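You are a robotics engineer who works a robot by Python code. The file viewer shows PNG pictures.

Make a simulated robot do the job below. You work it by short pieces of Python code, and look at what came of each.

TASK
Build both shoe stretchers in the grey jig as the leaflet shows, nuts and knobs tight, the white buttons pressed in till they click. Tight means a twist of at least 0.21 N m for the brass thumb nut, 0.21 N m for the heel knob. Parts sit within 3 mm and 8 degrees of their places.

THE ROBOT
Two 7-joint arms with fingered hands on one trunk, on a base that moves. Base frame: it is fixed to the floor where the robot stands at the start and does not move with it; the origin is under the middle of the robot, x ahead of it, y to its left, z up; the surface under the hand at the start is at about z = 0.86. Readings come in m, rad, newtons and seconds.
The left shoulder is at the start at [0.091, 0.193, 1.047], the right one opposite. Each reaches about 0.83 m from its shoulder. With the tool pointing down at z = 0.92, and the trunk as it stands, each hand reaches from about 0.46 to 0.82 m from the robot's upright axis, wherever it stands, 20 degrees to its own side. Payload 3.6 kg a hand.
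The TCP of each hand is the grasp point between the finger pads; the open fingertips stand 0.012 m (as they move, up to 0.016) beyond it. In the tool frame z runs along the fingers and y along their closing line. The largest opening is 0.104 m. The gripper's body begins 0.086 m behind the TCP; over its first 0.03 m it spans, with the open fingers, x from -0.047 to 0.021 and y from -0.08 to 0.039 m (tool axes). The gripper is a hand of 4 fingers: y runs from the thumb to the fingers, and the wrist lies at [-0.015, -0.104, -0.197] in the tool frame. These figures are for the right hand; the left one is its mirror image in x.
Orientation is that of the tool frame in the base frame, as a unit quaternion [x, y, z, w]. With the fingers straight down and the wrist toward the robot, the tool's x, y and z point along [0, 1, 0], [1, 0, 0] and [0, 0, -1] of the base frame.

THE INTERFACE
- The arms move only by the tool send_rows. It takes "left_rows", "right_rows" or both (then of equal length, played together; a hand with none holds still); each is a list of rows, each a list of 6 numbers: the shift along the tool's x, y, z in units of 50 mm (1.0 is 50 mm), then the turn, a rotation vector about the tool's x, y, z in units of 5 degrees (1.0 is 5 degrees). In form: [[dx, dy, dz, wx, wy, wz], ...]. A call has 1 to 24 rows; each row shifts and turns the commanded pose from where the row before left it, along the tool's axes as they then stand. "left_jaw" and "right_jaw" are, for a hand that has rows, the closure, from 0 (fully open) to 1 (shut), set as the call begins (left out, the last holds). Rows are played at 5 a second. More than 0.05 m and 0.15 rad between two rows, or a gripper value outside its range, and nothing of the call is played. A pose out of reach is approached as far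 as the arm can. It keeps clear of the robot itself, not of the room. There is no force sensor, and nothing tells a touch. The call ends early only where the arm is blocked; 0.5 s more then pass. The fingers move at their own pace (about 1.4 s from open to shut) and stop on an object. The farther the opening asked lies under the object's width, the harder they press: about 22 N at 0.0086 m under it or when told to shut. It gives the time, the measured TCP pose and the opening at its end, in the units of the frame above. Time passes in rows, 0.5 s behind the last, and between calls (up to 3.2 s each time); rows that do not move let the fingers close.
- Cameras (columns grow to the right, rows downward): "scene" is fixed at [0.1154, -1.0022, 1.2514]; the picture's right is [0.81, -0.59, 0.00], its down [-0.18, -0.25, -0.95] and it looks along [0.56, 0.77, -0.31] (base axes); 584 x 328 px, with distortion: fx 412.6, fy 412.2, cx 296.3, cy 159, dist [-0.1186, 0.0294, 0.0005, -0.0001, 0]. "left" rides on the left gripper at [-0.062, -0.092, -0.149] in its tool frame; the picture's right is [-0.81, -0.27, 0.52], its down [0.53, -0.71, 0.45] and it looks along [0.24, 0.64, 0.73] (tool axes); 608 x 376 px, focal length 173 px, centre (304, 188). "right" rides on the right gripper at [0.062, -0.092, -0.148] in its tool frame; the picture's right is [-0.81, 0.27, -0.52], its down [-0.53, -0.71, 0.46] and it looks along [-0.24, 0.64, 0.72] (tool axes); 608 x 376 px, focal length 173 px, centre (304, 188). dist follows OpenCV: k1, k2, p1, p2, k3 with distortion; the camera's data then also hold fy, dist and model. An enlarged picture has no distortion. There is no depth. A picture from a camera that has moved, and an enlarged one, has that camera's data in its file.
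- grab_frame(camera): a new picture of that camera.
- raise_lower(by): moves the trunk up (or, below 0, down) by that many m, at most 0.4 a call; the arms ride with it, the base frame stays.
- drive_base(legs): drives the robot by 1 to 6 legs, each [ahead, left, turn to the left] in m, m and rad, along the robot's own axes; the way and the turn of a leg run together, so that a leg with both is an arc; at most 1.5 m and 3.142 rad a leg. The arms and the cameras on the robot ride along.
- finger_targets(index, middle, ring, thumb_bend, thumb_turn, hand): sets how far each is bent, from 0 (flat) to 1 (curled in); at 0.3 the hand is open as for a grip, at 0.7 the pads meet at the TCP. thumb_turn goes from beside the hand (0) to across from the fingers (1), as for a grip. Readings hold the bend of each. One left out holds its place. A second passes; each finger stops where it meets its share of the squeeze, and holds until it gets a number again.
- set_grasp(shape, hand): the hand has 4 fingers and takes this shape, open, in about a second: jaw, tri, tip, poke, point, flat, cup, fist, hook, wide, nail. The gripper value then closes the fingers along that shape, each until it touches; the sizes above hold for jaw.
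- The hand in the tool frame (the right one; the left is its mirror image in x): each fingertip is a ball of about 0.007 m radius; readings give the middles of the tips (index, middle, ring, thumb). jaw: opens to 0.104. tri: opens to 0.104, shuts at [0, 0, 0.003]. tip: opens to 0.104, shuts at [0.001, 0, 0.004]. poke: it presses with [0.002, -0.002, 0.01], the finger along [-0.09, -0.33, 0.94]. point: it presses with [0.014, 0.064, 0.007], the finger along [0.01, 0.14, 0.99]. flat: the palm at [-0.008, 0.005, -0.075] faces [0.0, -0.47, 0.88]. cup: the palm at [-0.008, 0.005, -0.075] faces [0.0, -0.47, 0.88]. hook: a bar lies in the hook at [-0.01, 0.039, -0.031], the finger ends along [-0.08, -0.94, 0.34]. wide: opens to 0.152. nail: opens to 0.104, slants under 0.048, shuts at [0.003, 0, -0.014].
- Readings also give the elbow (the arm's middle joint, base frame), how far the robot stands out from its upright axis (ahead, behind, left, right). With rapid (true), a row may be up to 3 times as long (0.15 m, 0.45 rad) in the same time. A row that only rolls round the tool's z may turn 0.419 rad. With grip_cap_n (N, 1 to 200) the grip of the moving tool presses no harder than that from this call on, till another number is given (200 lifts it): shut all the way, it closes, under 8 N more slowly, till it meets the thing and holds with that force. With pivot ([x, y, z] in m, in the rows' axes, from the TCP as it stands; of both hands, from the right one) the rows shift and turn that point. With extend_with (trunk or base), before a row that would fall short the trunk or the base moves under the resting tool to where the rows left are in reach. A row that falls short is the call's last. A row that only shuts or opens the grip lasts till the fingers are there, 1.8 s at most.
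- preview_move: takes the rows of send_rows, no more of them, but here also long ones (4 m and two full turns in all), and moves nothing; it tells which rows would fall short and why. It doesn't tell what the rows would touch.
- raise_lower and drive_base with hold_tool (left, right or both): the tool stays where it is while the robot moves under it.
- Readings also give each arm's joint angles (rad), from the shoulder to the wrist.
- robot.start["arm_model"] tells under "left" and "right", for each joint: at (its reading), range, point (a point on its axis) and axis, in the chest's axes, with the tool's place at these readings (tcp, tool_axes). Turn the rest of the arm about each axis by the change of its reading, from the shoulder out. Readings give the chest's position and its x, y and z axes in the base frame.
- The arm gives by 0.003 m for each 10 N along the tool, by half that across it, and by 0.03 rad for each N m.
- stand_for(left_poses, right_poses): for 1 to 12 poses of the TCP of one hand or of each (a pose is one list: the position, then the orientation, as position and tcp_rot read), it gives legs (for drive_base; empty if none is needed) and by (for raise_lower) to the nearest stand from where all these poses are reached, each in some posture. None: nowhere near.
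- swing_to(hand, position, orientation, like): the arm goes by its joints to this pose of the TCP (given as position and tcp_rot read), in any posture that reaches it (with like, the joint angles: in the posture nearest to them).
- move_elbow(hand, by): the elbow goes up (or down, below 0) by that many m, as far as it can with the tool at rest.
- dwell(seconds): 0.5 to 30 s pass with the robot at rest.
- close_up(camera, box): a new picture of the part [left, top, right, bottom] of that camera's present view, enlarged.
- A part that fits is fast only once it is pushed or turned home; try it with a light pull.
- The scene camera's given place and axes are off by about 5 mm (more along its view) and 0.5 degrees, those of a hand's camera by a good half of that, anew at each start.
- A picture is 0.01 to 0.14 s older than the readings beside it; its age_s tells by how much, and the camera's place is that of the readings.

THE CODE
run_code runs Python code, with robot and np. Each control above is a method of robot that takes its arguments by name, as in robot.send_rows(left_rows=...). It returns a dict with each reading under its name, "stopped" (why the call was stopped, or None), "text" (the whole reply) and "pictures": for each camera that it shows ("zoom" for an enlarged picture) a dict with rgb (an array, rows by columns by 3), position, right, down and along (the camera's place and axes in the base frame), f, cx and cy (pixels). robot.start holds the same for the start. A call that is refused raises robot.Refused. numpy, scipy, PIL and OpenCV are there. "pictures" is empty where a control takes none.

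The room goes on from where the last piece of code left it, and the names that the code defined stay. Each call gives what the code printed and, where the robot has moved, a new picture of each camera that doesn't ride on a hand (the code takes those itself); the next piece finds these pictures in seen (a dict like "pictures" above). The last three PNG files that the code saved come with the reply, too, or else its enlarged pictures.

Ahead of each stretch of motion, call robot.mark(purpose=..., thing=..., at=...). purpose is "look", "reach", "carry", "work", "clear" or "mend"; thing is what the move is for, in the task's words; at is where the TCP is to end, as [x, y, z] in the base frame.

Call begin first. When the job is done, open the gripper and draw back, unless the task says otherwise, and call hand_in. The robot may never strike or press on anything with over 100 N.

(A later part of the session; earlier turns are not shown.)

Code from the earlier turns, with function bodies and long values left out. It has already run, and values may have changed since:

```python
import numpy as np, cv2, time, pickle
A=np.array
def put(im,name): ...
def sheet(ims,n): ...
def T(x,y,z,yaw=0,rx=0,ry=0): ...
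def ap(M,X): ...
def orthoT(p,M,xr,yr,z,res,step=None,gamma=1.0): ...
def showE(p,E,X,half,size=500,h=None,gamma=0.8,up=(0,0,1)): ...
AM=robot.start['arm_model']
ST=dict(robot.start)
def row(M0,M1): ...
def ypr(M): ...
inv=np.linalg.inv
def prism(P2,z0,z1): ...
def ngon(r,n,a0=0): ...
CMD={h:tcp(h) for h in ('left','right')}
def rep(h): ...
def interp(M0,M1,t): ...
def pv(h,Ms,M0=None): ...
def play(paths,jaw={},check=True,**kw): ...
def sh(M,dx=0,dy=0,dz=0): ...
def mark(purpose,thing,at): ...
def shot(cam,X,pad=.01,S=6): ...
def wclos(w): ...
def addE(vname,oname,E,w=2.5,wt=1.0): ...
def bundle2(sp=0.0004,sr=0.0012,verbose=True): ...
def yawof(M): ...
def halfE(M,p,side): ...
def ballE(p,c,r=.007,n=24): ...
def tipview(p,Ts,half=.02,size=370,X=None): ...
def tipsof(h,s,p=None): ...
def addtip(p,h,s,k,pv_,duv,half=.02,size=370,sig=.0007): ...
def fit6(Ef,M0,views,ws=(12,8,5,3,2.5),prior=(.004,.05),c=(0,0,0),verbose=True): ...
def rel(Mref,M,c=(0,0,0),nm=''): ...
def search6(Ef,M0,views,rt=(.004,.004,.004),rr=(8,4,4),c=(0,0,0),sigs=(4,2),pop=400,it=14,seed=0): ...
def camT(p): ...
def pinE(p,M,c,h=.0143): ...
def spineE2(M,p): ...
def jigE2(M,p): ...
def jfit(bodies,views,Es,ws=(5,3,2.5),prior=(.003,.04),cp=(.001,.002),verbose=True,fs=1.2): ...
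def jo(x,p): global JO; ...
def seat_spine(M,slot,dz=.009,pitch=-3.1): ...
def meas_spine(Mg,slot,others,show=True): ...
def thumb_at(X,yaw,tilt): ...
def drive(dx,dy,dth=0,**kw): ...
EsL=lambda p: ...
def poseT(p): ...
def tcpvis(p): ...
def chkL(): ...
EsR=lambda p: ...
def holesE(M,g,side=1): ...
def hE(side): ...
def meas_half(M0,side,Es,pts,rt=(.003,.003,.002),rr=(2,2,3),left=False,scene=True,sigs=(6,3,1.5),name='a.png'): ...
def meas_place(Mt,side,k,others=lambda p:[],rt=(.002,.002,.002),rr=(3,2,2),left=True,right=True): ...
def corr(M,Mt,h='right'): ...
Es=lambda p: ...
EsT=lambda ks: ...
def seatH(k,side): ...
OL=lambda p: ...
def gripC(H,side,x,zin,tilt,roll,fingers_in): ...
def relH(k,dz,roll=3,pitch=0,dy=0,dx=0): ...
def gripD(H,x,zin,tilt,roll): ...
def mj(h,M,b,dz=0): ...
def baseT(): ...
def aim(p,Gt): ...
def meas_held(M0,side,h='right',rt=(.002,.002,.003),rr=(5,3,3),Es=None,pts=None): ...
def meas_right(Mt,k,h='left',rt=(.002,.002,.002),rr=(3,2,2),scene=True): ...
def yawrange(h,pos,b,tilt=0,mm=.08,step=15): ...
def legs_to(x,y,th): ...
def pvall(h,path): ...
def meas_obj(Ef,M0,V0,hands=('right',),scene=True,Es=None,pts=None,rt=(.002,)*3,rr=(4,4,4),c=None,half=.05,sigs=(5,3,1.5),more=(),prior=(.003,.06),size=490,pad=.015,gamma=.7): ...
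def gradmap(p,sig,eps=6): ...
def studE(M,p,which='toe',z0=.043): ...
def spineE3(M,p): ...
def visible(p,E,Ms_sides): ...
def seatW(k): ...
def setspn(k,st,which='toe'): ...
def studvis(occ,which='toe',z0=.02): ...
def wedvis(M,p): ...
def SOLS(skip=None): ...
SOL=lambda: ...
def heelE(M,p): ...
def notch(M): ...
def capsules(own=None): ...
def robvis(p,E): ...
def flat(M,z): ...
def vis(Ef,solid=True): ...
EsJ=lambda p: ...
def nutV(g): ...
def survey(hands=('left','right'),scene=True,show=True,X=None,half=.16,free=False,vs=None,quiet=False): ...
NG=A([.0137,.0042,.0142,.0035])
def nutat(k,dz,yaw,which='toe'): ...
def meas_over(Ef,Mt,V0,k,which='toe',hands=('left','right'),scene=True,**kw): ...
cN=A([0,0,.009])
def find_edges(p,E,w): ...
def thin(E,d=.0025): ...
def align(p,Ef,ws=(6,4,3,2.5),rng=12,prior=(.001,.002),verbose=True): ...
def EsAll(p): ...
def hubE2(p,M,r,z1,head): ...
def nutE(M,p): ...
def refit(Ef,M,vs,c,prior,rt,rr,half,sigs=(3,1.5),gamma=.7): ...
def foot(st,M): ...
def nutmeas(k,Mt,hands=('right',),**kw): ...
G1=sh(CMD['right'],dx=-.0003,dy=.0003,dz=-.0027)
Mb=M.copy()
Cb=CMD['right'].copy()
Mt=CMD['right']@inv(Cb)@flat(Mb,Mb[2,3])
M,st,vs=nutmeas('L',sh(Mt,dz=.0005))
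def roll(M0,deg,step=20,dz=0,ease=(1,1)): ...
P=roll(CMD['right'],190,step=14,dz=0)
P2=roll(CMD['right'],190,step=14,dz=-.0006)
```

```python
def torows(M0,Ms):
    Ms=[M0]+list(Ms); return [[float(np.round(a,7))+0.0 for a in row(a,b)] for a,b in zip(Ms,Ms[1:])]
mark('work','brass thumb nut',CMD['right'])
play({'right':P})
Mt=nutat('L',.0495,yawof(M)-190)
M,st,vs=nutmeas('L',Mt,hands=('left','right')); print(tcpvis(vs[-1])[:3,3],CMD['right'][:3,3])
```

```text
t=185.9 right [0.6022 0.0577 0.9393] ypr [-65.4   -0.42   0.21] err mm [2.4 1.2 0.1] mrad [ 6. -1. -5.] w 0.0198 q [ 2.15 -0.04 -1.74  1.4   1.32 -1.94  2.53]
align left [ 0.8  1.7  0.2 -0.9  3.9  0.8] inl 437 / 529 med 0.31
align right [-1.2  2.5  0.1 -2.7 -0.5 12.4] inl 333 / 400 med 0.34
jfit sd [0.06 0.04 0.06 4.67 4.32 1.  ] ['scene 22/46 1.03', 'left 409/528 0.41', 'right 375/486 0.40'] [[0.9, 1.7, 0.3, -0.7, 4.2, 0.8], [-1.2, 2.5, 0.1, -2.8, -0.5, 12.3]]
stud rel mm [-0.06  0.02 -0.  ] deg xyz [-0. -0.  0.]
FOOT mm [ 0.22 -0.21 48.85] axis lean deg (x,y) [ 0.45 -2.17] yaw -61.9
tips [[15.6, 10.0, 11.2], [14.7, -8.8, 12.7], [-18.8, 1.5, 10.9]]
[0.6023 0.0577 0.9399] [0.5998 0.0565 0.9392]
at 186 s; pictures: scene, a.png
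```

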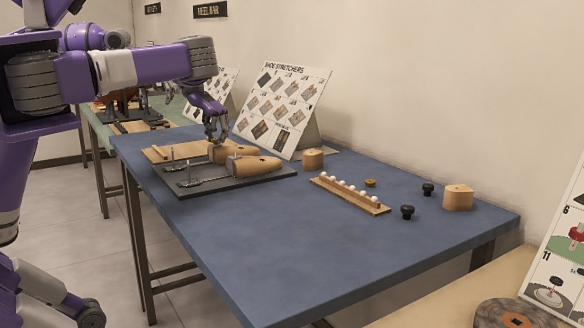

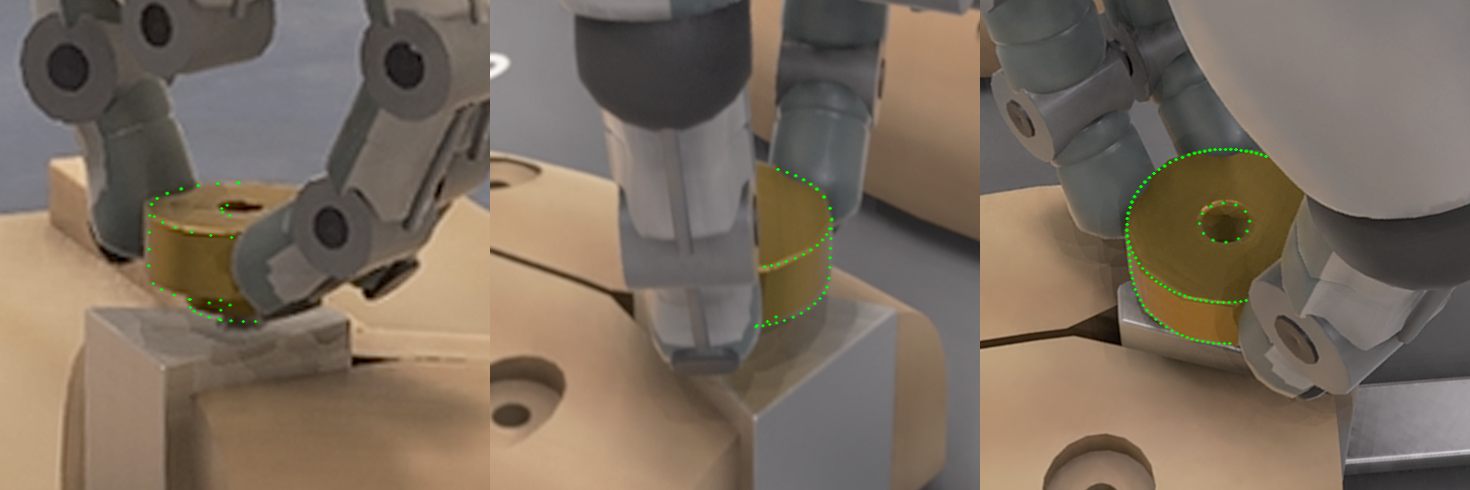

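```python
print(AM['right']['range'], ST['right joints allow a turn about the tool\'s z of'])
mark('work','brass thumb nut',CMD['right'])
G=sh(CMD['right'],dz=-.0012)
Pb=[sh(CMD['right'],dz=-.0006),G]+roll(G,-215,step=21)
print(len(Pb),pv('right',Pb))
play({'right':Pb},{'right':wclos(.034)})
Mt=nutat('L',.0488,yawof(M))
M,st,vs=nutmeas('L',Mt,hands=('left','right')); print(tcpvis(vs[-1])[:3,3],CMD['right'][:3,3],st[:3,3])
```

```text
[[-1.15192, 2.96706], [-0.40143, 2.56563], [-2.56563, 2.56563], [0.03491, 2.51327], [-2.86234, 2.86234], [-2.00713, 2.00713], [-3.00197, 3.00197]] [0.873, -4.887]
14 every row is in reach
t=190.1 right [0.6002 0.0586 0.9403] ypr [150.     0.26  -0.02] err mm [0.4 2.1 2.3] mrad [1. 3. 2.] w 0.0342 q [ 2.03  0.08 -1.56  0.88  2.16 -1.7  -1.78]
align left [ 0.8  2.   0.  -1.4  4.5  1. ] inl 391 / 485 med 0.35
align right [ 1.2 -0.5  0.8 -0.6 -1.6  1.6] inl 526 / 643 med 0.45
jfit sd [0.04 0.04 0.04 4.08 2.75 1.  ] ['scene 70/90 0.51', 'left 366/471 0.47', 'right 589/764 0.50'] [[0.8, 2.1, -0.0, -1.6, 4.4, 0.8], [1.1, -0.8, 0.8, 1.0, -2.1, 1.8]]
stud rel mm [-0.21  0.08 -0.  ] deg xyz [-0. -0.  0.]
FOOT mm [ 0.48 -0.56 49.4 ] axis lean deg (x,y) [-2.26  1.43] yaw -62.0
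tips [[-15.7, -22.8, 10.5], [-26.3, -7.7, 10.5], [19.3, 14.0, 8.6]]
[0.6007 0.058  0.9388] [0.5998 0.0565 0.938 ] [0.6023 0.0572 0.8766]
at 190 s; pictures: scene, a.png
```

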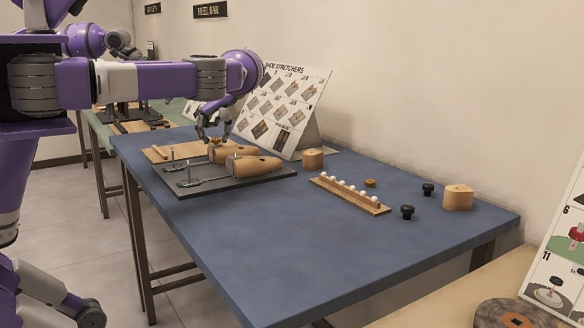

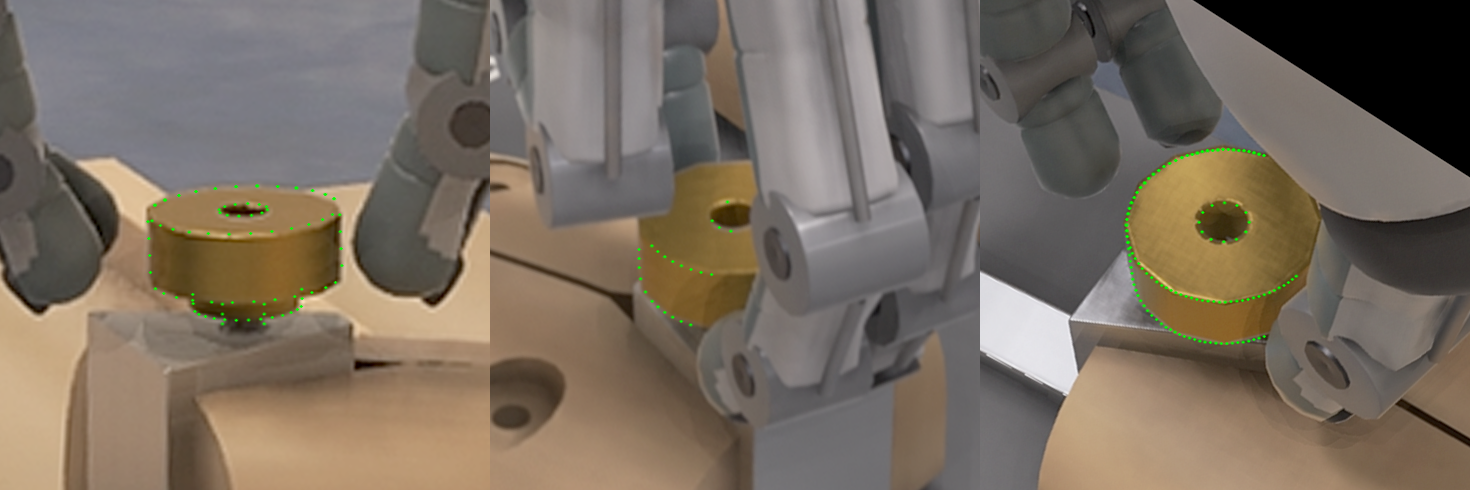

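```python
def nutV(g): r,z0,z1,rh=g; return prism(ngon(r,28),z0,z1)
def nutfit(k,vs,z0,verbose=True,g=None):
    """height of the nut, standing upright on its stud"""
    Mt=nutat(k,z0,0)
    M,=jfit([(vis(nutE),Mt,cN,(A([.0004,.0004,.003]),A([.0005,.0005,.001])))],vs,EsAll,ws=(4,3,2.5),verbose=verbose)
    d=inv(nutat(k,0,0))@M; print('nut mm',(d[:3,3]*1000).round(2)); return M
for v in (vs,vs[:1],vs[2:]): nutfit('L',v,.0492)
VS1=vs
G=sh(CMD['right'],.0014,-.0007,0)
mark('work','brass thumb nut',G)
Pf=[G,G]+roll(G,230,step=18)
print(len(Pf),pv('right',Pf))
play({'right':Pf},{'right':1.0},grip_cap_n=200)
Mt=nutat('L',.0482,0)
M,st,vs=nutmeas('L',Mt,hands=('left','right')); print(tcpvis(vs[-1])[:3,3],CMD['right'][:3,3],st[:3,3])
for v in (vs,vs[:1],vs[2:]): nutfit('L',v,.0482)
```

```text
jfit sd [0.04 0.04 0.03 0.49 0.5  1.  ] ['scene 78/82 0.28', 'left 364/473 0.48', 'right 554/765 0.55'] [[0.8, 2.2, -0.0, -1.7, 4.4, 0.8], [1.1, -0.8, 0.7, 1.2, -2.0, 1.8]]
nut mm [-0.14 -0.11 49.24]
jfit sd [0.17 0.36 0.11 0.5  0.5  1.  ] ['scene 79/82 0.26'] []
nut mm [-0.03  0.1  49.14]
jfit sd [0.1  0.14 0.23 0.5  0.5  1.  ] ['right 582/766 0.52'] [[1.2, -0.6, 0.8, 0.1, -1.6, 1.7]]
nut mm [-0.97  1.41 46.82]
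16 every row is in reach
t=193.7 right [0.6025 0.0567 0.9382] ypr [-80.48  -0.22   0.13] err mm [1.3 0.9 0.2] mrad [ 2. -3. -6.] w 0.0165 q [ 2.13 -0.1  -1.74  1.24  1.41 -2.01  2.69]
align left [ 1.1  3.  -0.7 -2.8  3.7 -1.3] inl 409 / 515 med 0.33
align right [ 1.3  2.3  0.6 -1.2  0.   1.7] inl 321 / 409 med 0.27
jfit sd [0.04 0.05 0.05 3.75 3.66 1.  ] ['scene 16/24 0.68', 'left 441/558 0.45', 'right 392/508 0.39'] [[1.1, 3.1, -0.9, -3.1, 3.6, -1.4], [1.4, 2.2, 0.6, -0.9, 0.2, 1.8]]
stud rel mm [0. 0. 0.] deg xyz [-0. -0. -0.]
FOOT mm [ 0.03 -0.53 48.4 ] axis lean deg (x,y) [0.23 0.47] yaw 3.2
tips [[13.4, -10.2, 8.2], [-5.8, -16.0, 7.8], [-1.7, 17.8, 10.7]]
[0.6035 0.0573 0.9375] [0.6012 0.0558 0.938 ] [0.6025 0.0571 0.8766]
jfit sd [0.03 0.05 0.05 0.5  0.5  1.  ] ['scene 16/24 0.69', 'left 439/560 0.44', 'right 393/508 0.39'] [[1.1, 3.1, -0.8, -3.1, 3.6, -1.4], [1.4, 2.2, 0.6, -0.9, 0.2, 1.8]]
nut mm [ 0.04 -0.47 48.39]
jfit sd [0.2  0.37 0.14 0.5  0.5  1.  ] ['scene 18/24 0.36'] []
nut mm [-0.31  0.15 47.98]
jfit sd [0.07 0.2  0.27 0.5  0.5  1.  ] ['right 393/512 0.39'] [[1.4, 2.2, 0.6, -1.1, 0.2, 1.8]]
nut mm [ 0.07 -0.3  48.57]
at 194 s; pictures: scene, a.png
```

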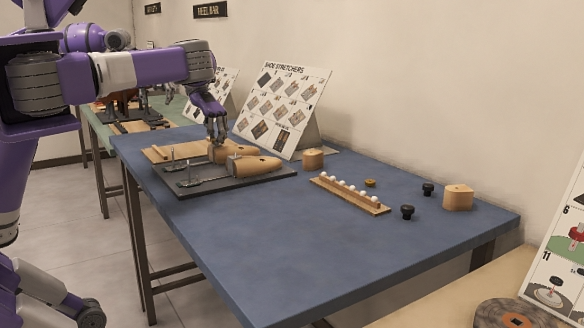

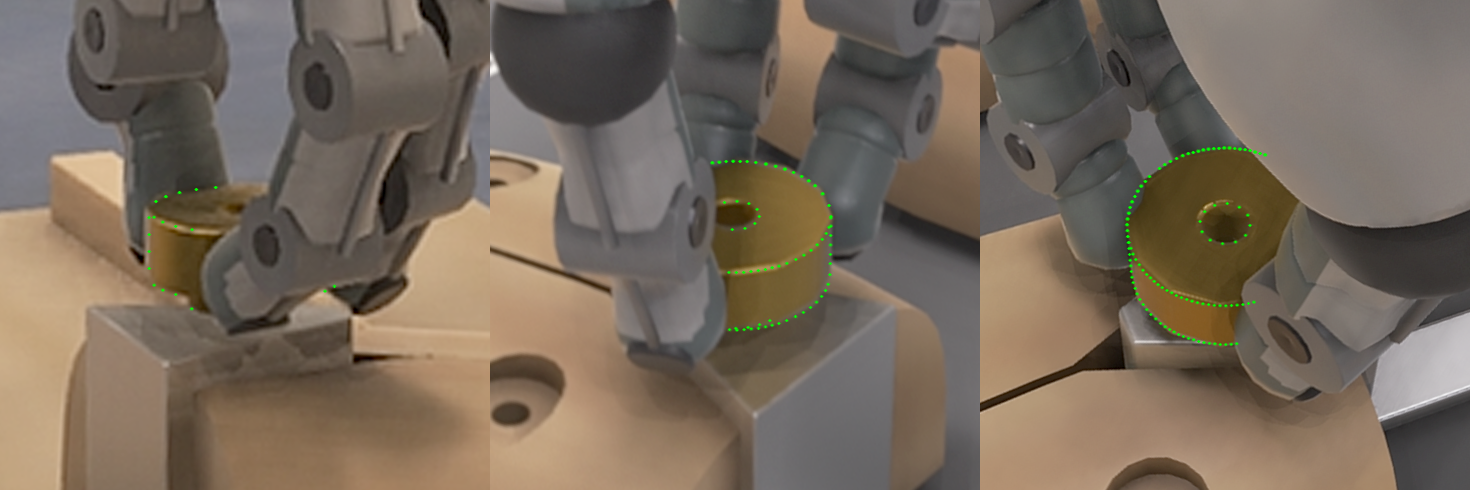

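```python
print(ST['right_fingertips'],ST['right_bend'])
def stroke(h,back,fwd,dx=0,dy=0,dz=0,wopen=.034,cap=200,sb=22,sf=18):
    G=sh(CMD[h],dx,dy,dz)
    play({h:[interp(CMD[h],G,.5),G]+roll(G,-back,step=sb)},{h:wclos(wopen)})
    if fwd:
        G=CMD[h]; play({h:[G,G]+roll(G,fwd,step=sf)},{h:1.0},grip_cap_n=cap)
mark('work','brass thumb nut',CMD['right'])
stroke('right',230,0,dx=-.0003,dy=.0002)
M,st,vs=nutmeas('L',nutat('L',.0483,0),hands=('left','right')); print(tcpvis(vs[-1])[:3,3],CMD['right'][:3,3],st[:3,3])
for v in (vs,vs[:1]): nutfit('L',v,.0482)
G=CMD['right']; play({'right':[G,G]+roll(G,230,step=18)},{'right':1.0},grip_cap_n=200)
M,st,vs=nutmeas('L',nutat('L',.0474,0),hands=('left','right')); print(tcpvis(vs[-1])[:3,3],CMD['right'][:3,3],st[:3,3])
for v in (vs,vs[:1]): nutfit('L',v,.0474)
```

```text
[[0.0104, 0.0128, 0.0042], [-0.0095, 0.0153, 0.0045], [-0.026, -0.005, -0.0652], [0.0003, -0.0174, 0.002]] [0.65, 0.64, 1.0, 0.61, 1.0]
t=198.1 right [0.6011 0.0561 0.9388] ypr [149.85   0.61  -0.09] err mm [0.2 0.1 0.8] mrad [ 5.  7. -0.] w 0.0358 q [ 2.02  0.08 -1.55  0.87  2.16 -1.7  -1.78]
align left [ 1.   2.9 -0.1 -2.2  3.3 -1.2] inl 399 / 491 med 0.34
align right [ 1.5 -0.6  0.1 -1.7  1.1 -1.1] inl 527 / 641 med 0.41
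jfit sd [0.04 0.04 0.04 2.92 3.97 1.  ] ['scene 66/90 0.45', 'left 373/483 0.43', 'right 600/750 0.49'] [[1.0, 3.1, -0.2, -2.6, 3.3, -1.4], [1.4, -0.8, 0.0, -0.8, 1.1, -1.0]]
stud rel mm [-0.41  0.16 -0.  ] deg xyz [ 0.  0. -0.]
FOOT mm [ 0.87 -0.56 48.67] axis lean deg (x,y) [-1.82  1.17] yaw 3.2
tips [[-26.4, 3.7, 10.8], [-17.2, 19.8, 11.3], [20.5, -12.0, 8.6]]
[0.6017 0.057  0.9387] [0.6009 0.056  0.938 ] [0.6021 0.0573 0.8766]
jfit sd [0.03 0.04 0.03 0.49 0.5  1.  ] ['scene 74/85 0.26', 'left 369/486 0.46', 'right 572/749 0.51'] [[1.1, 3.0, -0.2, -2.5, 3.4, -1.4], [1.5, -0.8, 0.1, -0.7, 1.2, -1.0]]
nut mm [ 0.13 -0.1  48.5 ]
jfit sd [0.18 0.36 0.11 0.5  0.5  1.  ] ['scene 79/85 0.25'] []
nut mm [ 0.04  0.04 48.47]
t=202.3 right [0.6017 0.0557 0.9389] ypr [-80.24  -0.11   0.01] err mm [ 0.8 -0.3  0.9] mrad [ 0. -1. -2.] w 0.0177 q [ 2.13 -0.1  -1.74  1.24  1.41 -2.01  2.69]
align left [ 1.   2.7 -0.4 -2.1  3.4 -0.5] inl 417 / 517 med 0.32
align right [ 1.6  3.5 -0.6  2.9  1.8  9.1] inl 327 / 404 med 0.28
jfit sd [0.04 0.05 0.06 3.84 4.31 1.  ] ['scene 18/28 0.84', 'left 424/554 0.44', 'right 410/512 0.38'] [[1.0, 2.7, -0.3, -2.1, 3.5, -0.5], [1.5, 3.5, -0.6, 2.7, 1.8, 9.1]]
stud rel mm [0. 0. 0.] deg xyz [-0.  0. -0.]
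FOOT mm [ 0.3   0.01 48.04] axis lean deg (x,y) [-0.95 -1.54] yaw 3.1
tips [[12.2, -11.7, 10.1], [-7.9, -14.6, 9.5], [-3.3, 18.2, 10.0]]
[0.6023 0.0574 0.9376] [0.6009 0.056  0.938 ] [0.6025 0.0571 0.8766]
jfit sd [0.03 0.05 0.05 0.5  0.5  1.  ] ['scene 17/26 0.91', 'left 426/556 0.45', 'right 399/507 0.36'] [[1.0, 2.7, -0.3, -2.1, 3.6, -0.5], [1.6, 3.5, -0.6, 2.7, 1.9, 9.1]]
nut mm [ 0.07 -0.25 47.94]
jfit sd [0.19 0.37 0.15 0.5  0.5  1.  ] ['scene 18/25 0.53'] []
nut mm [-0.08  0.08 47.88]
at 202 s; pictures: scene, a.png
```

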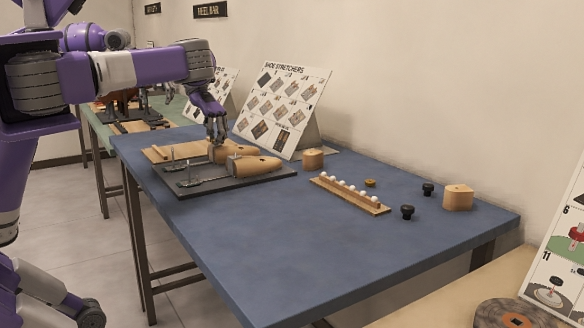

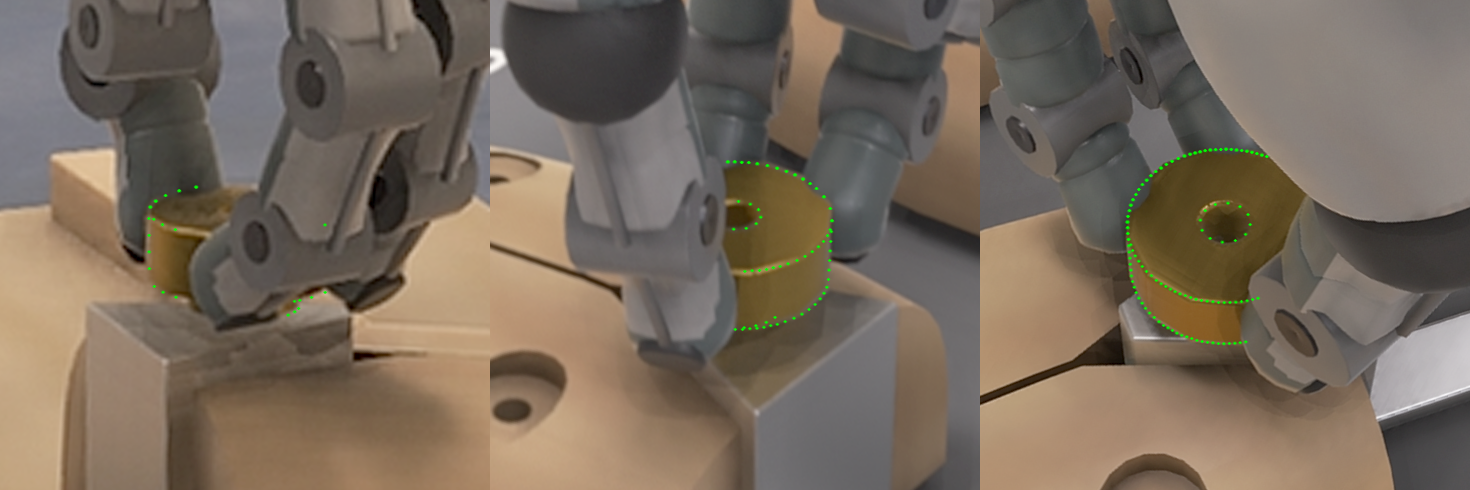

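```python
def nutz(k,z0,save=True):
    p=shot('scene',ap(nutat(k,z0,0),nutV(NG)),.02); M=nutfit(k,[p],z0)
    return M,p
ims=[]
mark('work','brass thumb nut',CMD['right'])
z=.0478
for i in range(2):
    stroke('right',230,0,dz=-.0004)
    M,p=nutz('L',z); ims.append(showE(p,vis(nutE)(M,p),ap(M,cN),.03,490))
    G=CMD['right']; play({'right':[G,G]+roll(G,230,step=18)},{'right':1.0},grip_cap_n=200); z-=.00064
    print(ST['right_fingertips'])
put(sheet(ims,2),'b.png')
M,st,vs=nutmeas('L',nutat('L',z,0),hands=('left','right')); print(tcpvis(vs[-1])[:3,3],CMD['right'][:3,3],st[:3,3])
for v in (vs,vs[:1]): nutfit('L',v,z)
```

```text
t=206.8 right [0.6022 0.0582 0.9379] ypr [150.26   0.51  -0.03] err mm [1.3 2.2 0.3] mrad [3. 6. 7.] w 0.0362 q [ 2.02  0.07 -1.56  0.87  2.16 -1.7  -1.8 ]
jfit sd [0.17 0.36 0.11 0.5  0.5  1.  ] ['scene 80/85 0.26'] []
nut mm [-0.01  0.08 47.89]
t=211.2 right [0.6026 0.0569 0.9377] ypr [-80.24  -0.34   0.03] err mm [1.7 0.9 0.1] mrad [ 4. -1. -2.] w 0.0177 q [ 2.13 -0.1  -1.74  1.23  1.41 -2.01  2.68]
[[0.0095, 0.0145, 0.0039], [-0.0105, 0.0158, 0.004], [-0.025, -0.0038, -0.0659], [0.0007, -0.0177, 0.0019]]
t=215.6 right [0.6018 0.0579 0.9374] ypr [150.     0.51  -0.03] err mm [0.9 1.9 0.2] mrad [3. 6. 2.] w 0.0356 q [ 2.01  0.07 -1.55  0.87  2.15 -1.7  -1.79]
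jfit sd [0.18 0.36 0.11 0.5  0.5  1.  ] ['scene 78/85 0.27'] []
nut mm [ 0.15  0.01 47.53]
t=220.3 right [0.6037 0.0565 0.9377] ypr [-80.36  -0.23   0.02] err mm [2.8 0.5 0.5] mrad [ 2. -1. -4.] w 0.0169 q [ 2.13 -0.1  -1.74  1.23  1.41 -2.01  2.68]
[[0.009, 0.0138, 0.0028], [-0.0082, 0.0164, 0.0047], [-0.0247, -0.0038, -0.0657], [0.0003, -0.0188, 0.0035]]
align left [ 1.1  3.1 -0.7 -2.8  3.1 -1.3] inl 420 / 515 med 0.3
align right [ 1.6  2.8  0.4 -1.4  0.3  3.3] inl 317 / 393 med 0.33
jfit sd [0.03 0.05 0.05 3.26 4.03 1.  ] ['scene 17/35 1.04', 'left 440/571 0.42', 'right 387/501 0.44'] [[1.1, 3.1, -0.7, -2.9, 3.1, -1.4], [1.6, 2.8, 0.3, -1.4, 0.4, 3.2]]
stud rel mm [0. 0. 0.] deg xyz [-0.  0. -0.]
FOOT mm [-0.02 -0.26 46.34] axis lean deg (x,y) [ 0.52 -2.17] yaw 3.2
tips [[12.2, -11.0, 11.7], [-4.3, -16.6, 9.9], [-1.9, 19.6, 9.7]]
[0.6035 0.0575 0.9369] [0.6009 0.056  0.9372] [0.6025 0.0571 0.8766]
jfit sd [0.03 0.05 0.05 0.49 0.5  1.  ] ['scene 19/34 0.96', 'left 441/571 0.42', 'right 391/499 0.40'] [[1.1, 3.1, -0.6, -2.8, 3.2, -1.4], [1.5, 2.8, 0.3, -1.5, 0.2, 3.2]]
nut mm [-0.04 -0.4  46.43]
jfit sd [0.19 0.37 0.14 0.5  0.5  1.  ] ['scene 22/33 0.73'] []
nut mm [ 0.42 -0.16 46.46]
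at 220 s; pictures: scene, b.png, a.png
```

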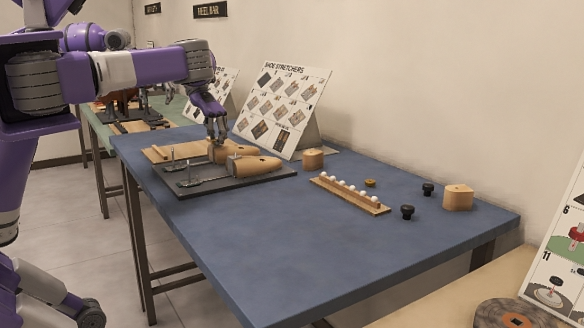

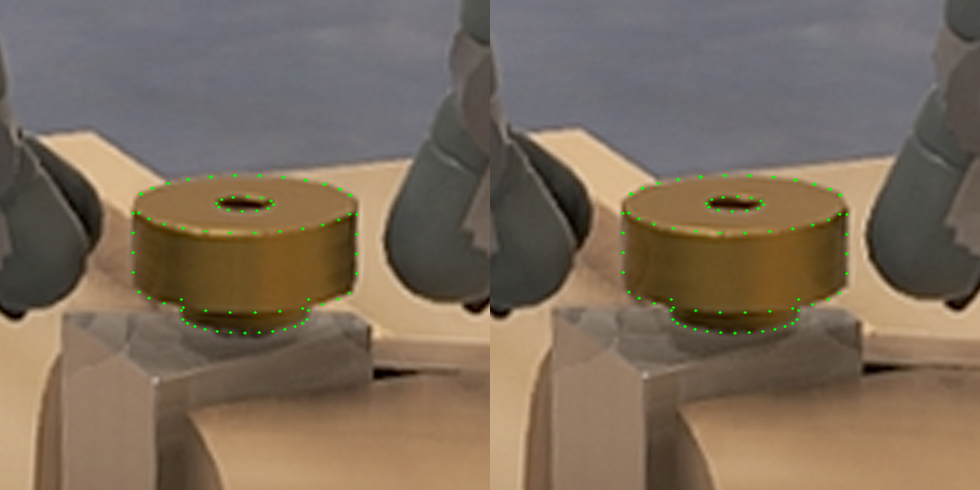

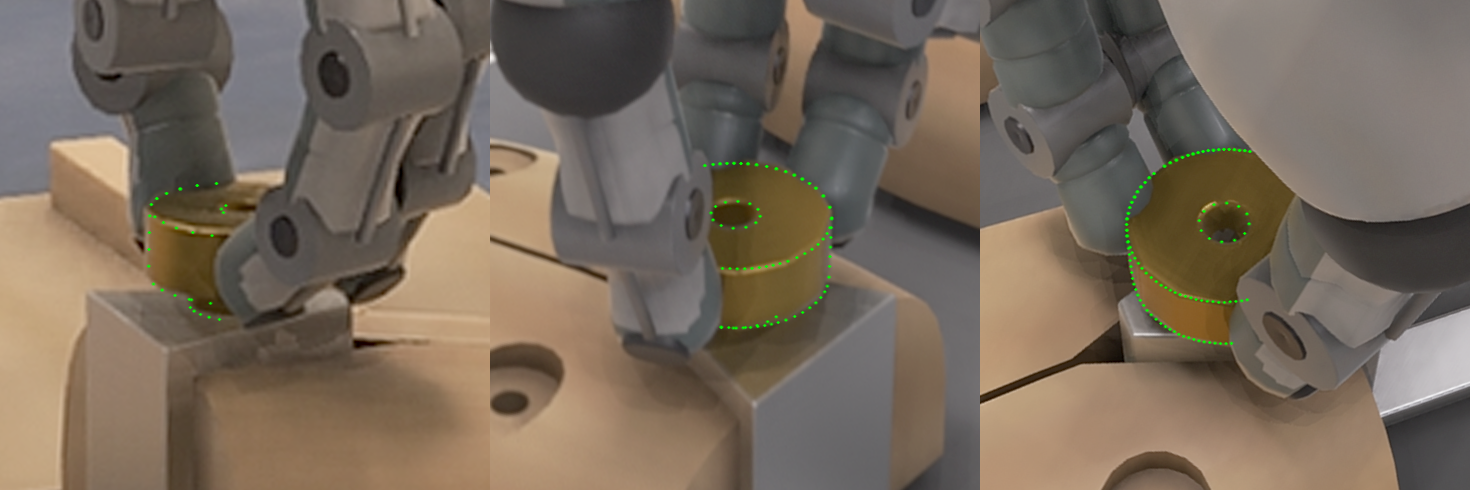

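```python
def topview(h,Mn,z,r=.018,res=.00008,tool=True,p=None):
    if p is None:
        p=shot(h,ap(Mn,[[r,r,z],[-r,r,z],[r,-r,z],[-r,-r,z]]),.004)
    M_=T(*Mn[:3,3],np.radians(ypr(CMD[h])[0])) if tool else Mn
    return orthoT(p,M_,(-r,r),(-r,r),z,res,gamma=.7)
mark('work','brass thumb nut',CMD['right'])
stroke('right',230,0,dz=-.0003)
M,p=nutz('L',.0466); ims=[showE(p,vis(nutE)(M,p),ap(M,cN),.03,450)]
ims.append(topview('right',M,NG[2]))
G=CMD['right']; play({'right':[G,G]+roll(G,120,step=18)},{'right':1.0},grip_cap_n=200)
print(ST['right_fingertips'])
ims.append(topview('right',M,NG[2]))
put(sheet(ims,3),'a.png')
```

```text
t=224.6 right [0.6023 0.0567 0.9383] ypr [149.85   0.45  -0.13] err mm [1.4 0.7 1.4] mrad [ 4.  5. -0.] w 0.0341 q [ 2.02  0.08 -1.56  0.87  2.16 -1.7  -1.79]
jfit sd [0.17 0.36 0.11 0.5  0.5  1.  ] ['scene 78/85 0.27'] []
nut mm [ 0.08  0.03 46.59]
t=227.7 right [0.6024 0.0561 0.9367] ypr [29.74  0.12  0.47] err mm [ 1.5  0.1 -0.2] mrad [ 6.  1. -2.] w 0.0189 q [ 2.22  0.45 -1.83  1.92  1.03 -1.    1.18]
[[0.0085, 0.0141, 0.0038], [-0.0087, 0.0149, 0.0044], [-0.0255, -0.0043, -0.0657], [0.0006, -0.0192, 0.0024]]
at 228 s; pictures: scene, a.png
```

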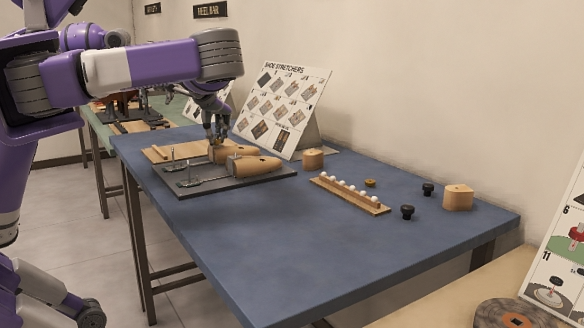

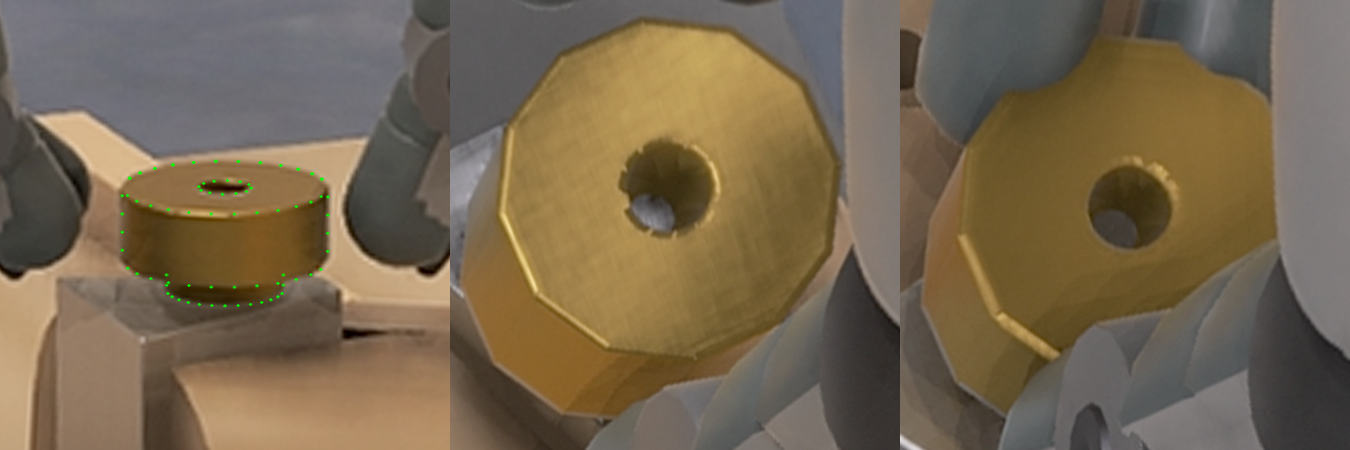

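```python
ims=[ims[-1]]
M=nutat('L',.0462,0)
for a in (55,55):
    G=CMD['right']; play({'right':roll(G,a,step=15)})
    print(ST['right_fingertips'])
    ims.append(topview('right',M,NG[2]))
put(sheet(ims,3),'a.png')
```

```text
t=229.1 right [0.6044 0.0571 0.9378] ypr [-24.81  -0.35   0.09] err mm [3.5 1.1 0.9] mrad [2. 4. 6.] w 0.0175 q [ 2.2   0.16 -1.79  1.76  1.08 -1.65  2.05]
[[0.0083, 0.0126, 0.0021], [-0.008, 0.0144, 0.0045], [-0.0256, -0.0041, -0.0647], [-0.0004, -0.0193, 0.0015]]
t=230.6 right [0.6023 0.0557 0.9352] ypr [-79.9  -0.    0. ] err mm [ 1.4 -0.3 -1.7] mrad [-2. -1.  4.] w 0.0178 q [ 2.13 -0.1  -1.74  1.24  1.41 -2.01  2.68]
[[0.0095, 0.0129, 0.0042], [-0.008, 0.0144, 0.0045], [-0.0256, -0.0041, -0.0647], [0.0001, -0.0187, 0.0018]]
at 231 s; pictures: scene, a.png
```

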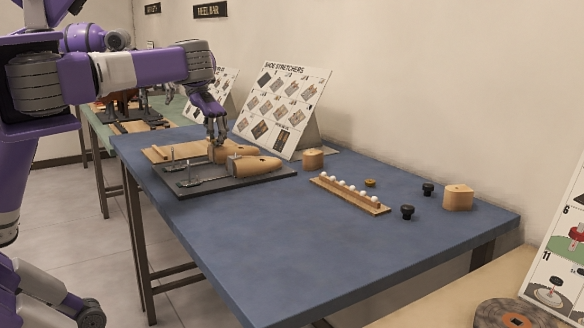

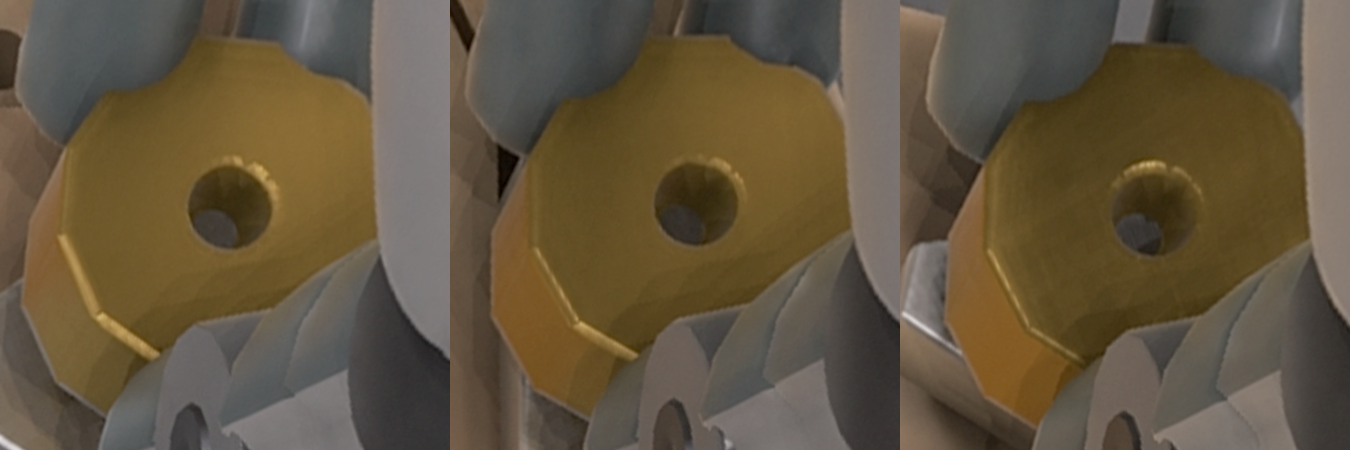

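```python
mark('work','brass thumb nut',CMD['right'])
stroke('right',200,0,dx=.0004)
M,p=nutz('L',.046); ims=[showE(p,vis(nutE)(M,p),ap(M,cN),.03,450)]
ims.append(topview('right',M,NG[2])); put(sheet(ims,2),'b.png')
vs=survey(free=True)
```

```text
t=234.7 right [0.6017 0.0558 0.9374] ypr [120.13   0.53   0.21] err mm [ 0.4 -0.2  0.5] mrad [4. 7. 5.] w 0.0356 q [ 2.    0.3  -1.53  1.22  2.12 -1.33 -1.26]
jfit sd [0.18 0.36 0.11 0.5  0.5  1.  ] ['scene 73/82 0.25'] []
nut mm [-0.2   0.17 46.23]
align left [ 0.8  0.4  0.   1.2  1.9 -0.8] inl 611 / 760 med 0.39
align right [ 0.4 -2.7 -0.  -1.5  2.  -3.4] inl 524 / 732 med 0.53
jfit sd [0.03 0.08 0.06 1.05 0.59 0.73] ['scene 503/704 0.43', 'left 665/864 0.32', 'right 1181/1438 0.22'] [[-0.6, 0.8, -0.6, -0.8, 1.1, 1.8], [0.1, -1.7, 0.4, -4.5, 0.4, 0.8]]
spineL [-0.8, 0.1, -0.1] [-0.2, -0.0, 0.2]
spineR [0.1, -0.7, -0.1] [-0.1, 0.1, 0.0]
LA [-0.1, 0.3, 0.3] [0.1, -0.0, -0.3]
RB [-0.0, 0.0, 0.4] [1.3, -0.3, -0.1]
RC [0.8, 0.2, 0.6] [1.2, -0.2, -0.0]
LD [1.0, 0.5, 0.3] [0.2, -0.1, -0.2]
wedgeL [0.2, 0.7, 0.1] [-0.1, -0.0, -0.4]
wedgeR [0.5, -0.2, 0.1] [-0.5, -0.1, 0.6]
at 235 s; pictures: scene, b.png, a.png
```

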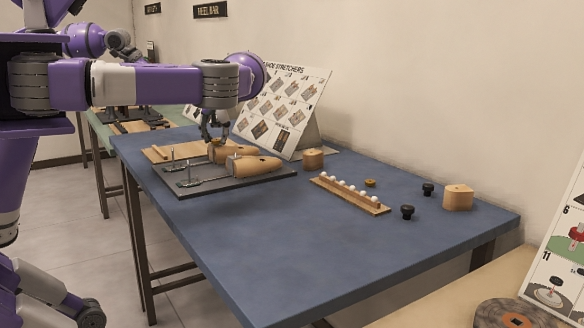

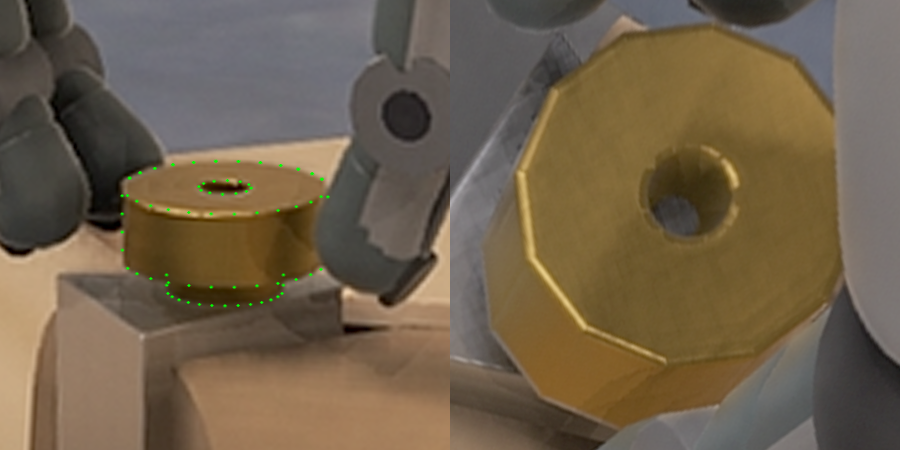

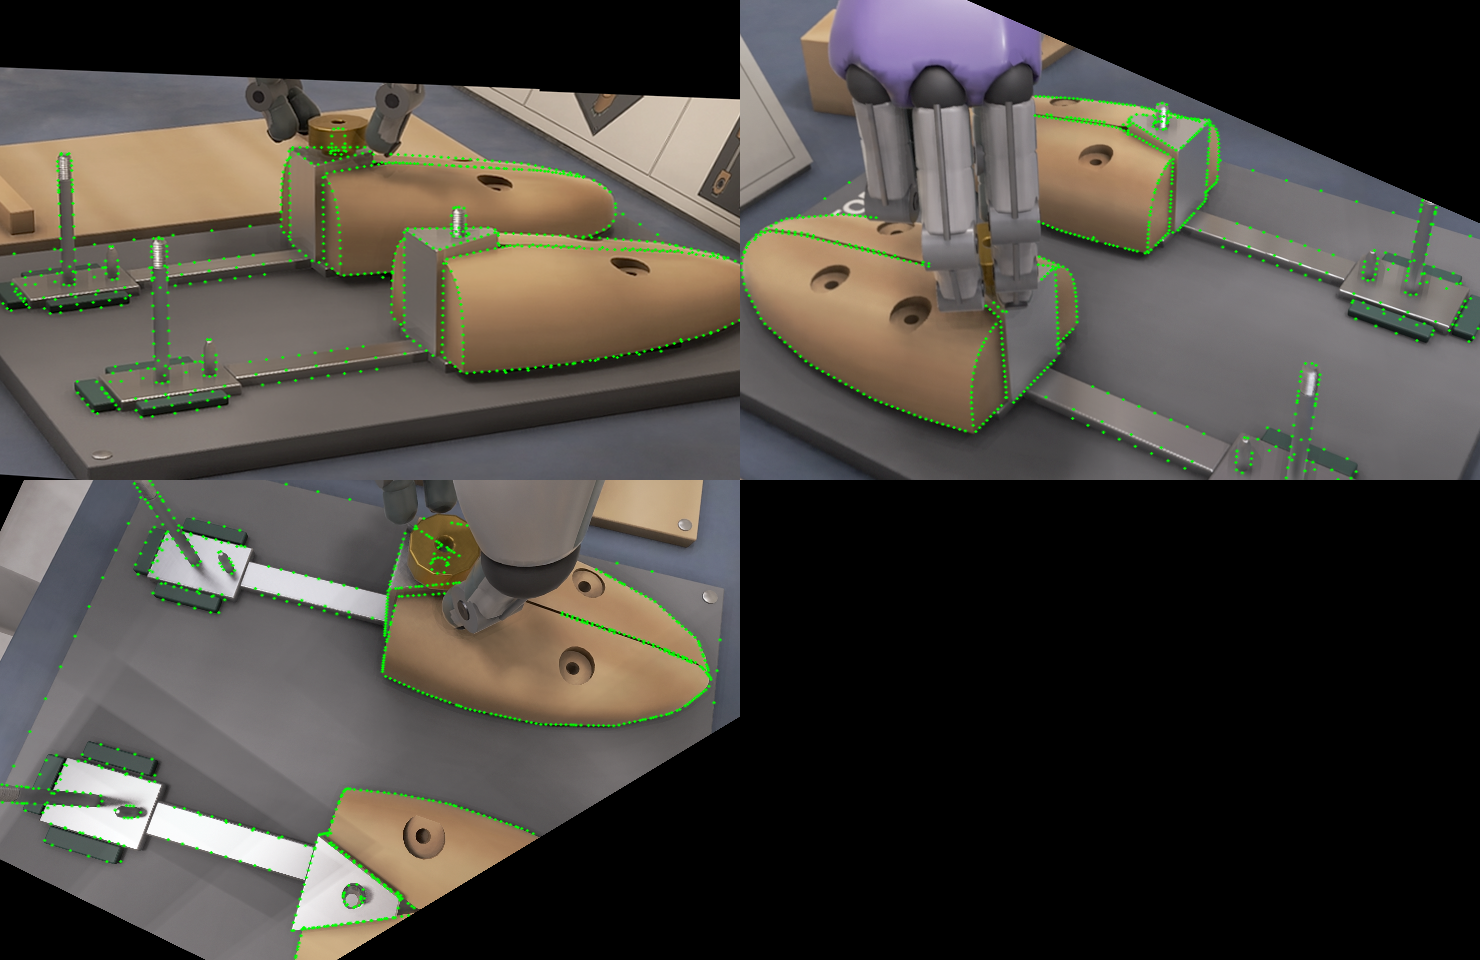

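```python
def phase(im,res,n=12,r0=.0122,r1=.0152):
    g=cv2.GaussianBlur(im.astype(np.float32),(0,0),2.0); gx=cv2.Sobel(g,-1,1,0); gy=cv2.Sobel(g,-1,0,1)
    a,b,c=[cv2.GaussianBlur(x.sum(2),(0,0),3) for x in (gx*gx,gx*gy,gy*gy)]
    th=.5*np.arctan2(2*b,a-c); mag=np.sqrt((a-c)**2+4*b*b); coh=mag/(a+c+1e-6)
    H,W=a.shape; v,u=np.mgrid[:H,:W]; u=u-W/2+.5; v=v-H/2+.5; r=np.hypot(u,v)*res
    w=(r>r0)*(r<r1)*np.minimum(np.sqrt(mag),60)*coh**8*(np.abs(np.cos(th-np.arctan2(v,u)))>np.cos(np.pi/n+.12))
    z=(w*np.exp(-1j*n*th)).sum()/w.sum(); return np.degrees(np.angle(z))/n,abs(z)
def nutangle(h,Mn,z,n=12,r0=.0122,r1=.0152):
    im=topview(h,Mn,z); a,q=phase(im,.00008,n,r0,r1); y=ypr(CMD[h])[0]
    print('  hand yaw %.1f  nut in hand %.1f (q %.2f)  nut world %.1f'%(y,a,q,(a+y)%(360/n))); return im
M=nutat('L',.0462,0)
ims=[nutangle('right',M,NG[2])]
mark('work','brass thumb nut',CMD['right'])
G=CMD['right']; play({'right':[G,G]+roll(G,20,step=8)},{'right':1.0},grip_cap_n=200)
print(ST['right_fingertips']); ims.append(nutangle('right',M,NG[2]))
for i in range(2):
    play({'right':roll(CMD['right'],18,step=8)}); print(ST['right_fingertips']); ims.append(nutangle('right',M,NG[2]))
put(sheet(ims,4),'a.png')
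```

```text
hand yaw 119.9  nut in hand 7.4 (q 0.62)  nut world 7.3
t=237.2 right [0.6017 0.0568 0.9372] ypr [100.1    0.25   0.21] err mm [0.4 0.8 0.3] mrad [2. 3. 4.] w 0.0196 q [ 2.02  0.42 -1.59  1.44  2.01 -1.06 -0.86]
[[0.0088, 0.015, 0.0042], [-0.0105, 0.0144, 0.0031], [-0.0252, -0.0058, -0.0653], [-0.0002, -0.0188, 0.0024]]
  hand yaw 99.9  nut in hand 5.7 (q 0.43)  nut world 15.5
t=238.5 right [0.602  0.0567 0.9373] ypr [81.85  0.33  0.25] err mm [0.7 0.7 0.4] mrad [ 5.  2. -0.] w 0.0191 q [ 2.08  0.49 -1.67  1.62  1.82 -0.86 -0.4 ]
[[0.0096, 0.016, 0.0041], [-0.0091, 0.0155, 0.0024], [-0.025, -0.0036, -0.0667], [0.0, -0.0181, 0.0025]]
  hand yaw 81.9  nut in hand 6.9 (q 0.69)  nut world 28.8
t=239.7 right [0.6021 0.0565 0.9373] ypr [64.23  0.37  0.44] err mm [0.8 0.5 0.4] mrad [7. 3. 6.] w 0.0187 q [ 2.18  0.52 -1.8   1.76  1.54 -0.74  0.16]
[[0.0096, 0.016, 0.0041], [-0.0091, 0.0155, 0.0024], [-0.025, -0.0036, -0.0667], [0.0, -0.0181, 0.0025]]
  hand yaw 63.9  nut in hand 6.5 (q 0.55)  nut world 10.4
at 240 s; pictures: scene, a.png
```

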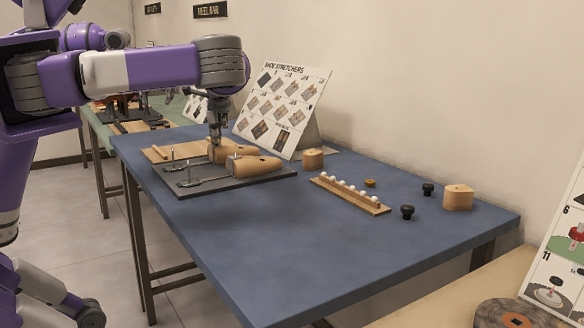

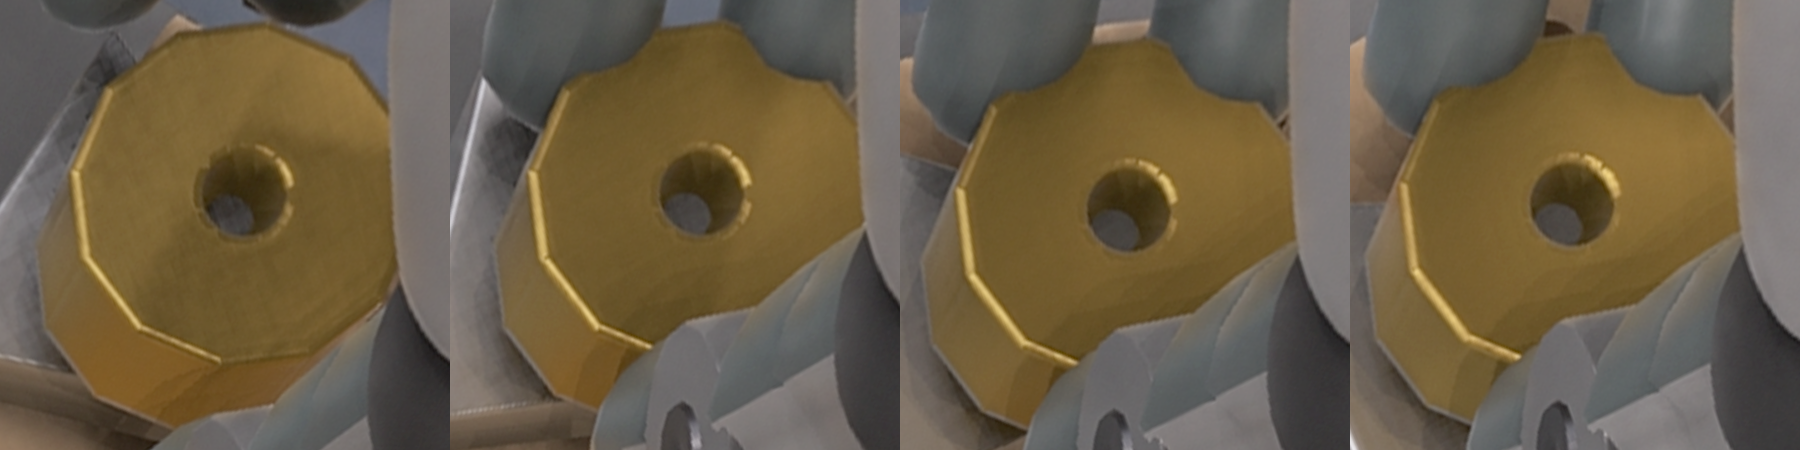

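```python
def nutangle(h,Mn,z,n=12,r0=.0122,r1=.0152):
    im=topview(h,Mn,z); a,q=phase(im,.00008,n,r0,r1); y=ypr(CMD[h])[0]
    print('  hand yaw %.1f  nut in hand %.1f (q %.2f)  nut world %.1f'%(y,a,q,(a+y)%(360/n)), 'tips',(A(ST[h+'_fingertips'])[[0,1,3]]*1000).round(1).tolist()); return im,a
ims=[ims[-1]]; a0=6.5
for i in range(3):
    play({'right':roll(CMD['right'],48,step=16)}); im,a=nutangle('right',M,NG[2]); ims.append(im)
    if abs((a-a0+15)%30-15)>4: break
put(sheet(ims,4),'a.png')
```

```text
t=240.9 right [0.6032 0.0568 0.9377] ypr [15.85  0.3   0.37] err mm [1.9 0.8 0.8] mrad [ 6. -4. -0.] w 0.0187 q [ 2.24  0.39 -1.85  1.94  0.97 -1.17  1.47]
  hand yaw 15.9  nut in hand 5.8 (q 0.60)  nut world 21.7 tips [[9.6, 16.0, 4.1], [-9.1, 15.5, 2.4], [0.0, -18.1, 2.5]]
t=242.0 right [0.6028 0.0572 0.9376] ypr [-32.    -0.19   0.37] err mm [1.5 1.2 0.7] mrad [ 5. -2.  2.] w 0.0187 q [ 2.21  0.12 -1.79  1.72  1.14 -1.7   2.16]
  hand yaw -32.1  nut in hand 7.3 (q 0.47)  nut world 5.2 tips [[9.6, 16.0, 4.1], [-9.1, 15.5, 2.4], [0.0, -18.1, 2.5]]
t=243.2 right [0.6017 0.0584 0.9371] ypr [-80.02  -0.12  -0.1 ] err mm [0.4 2.4 0.2] mrad [0. 1. 2.] w 0.0179 q [ 2.14 -0.1  -1.74  1.24  1.42 -2.01  2.68]
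  hand yaw -80.1  nut in hand -8.2 (q 0.22)  nut world 1.7 tips [[9.0, 15.4, 4.2], [-9.3, 16.0, 3.8], [-4.2, -17.0, 1.8]]
at 243 s; pictures: scene, a.png
```

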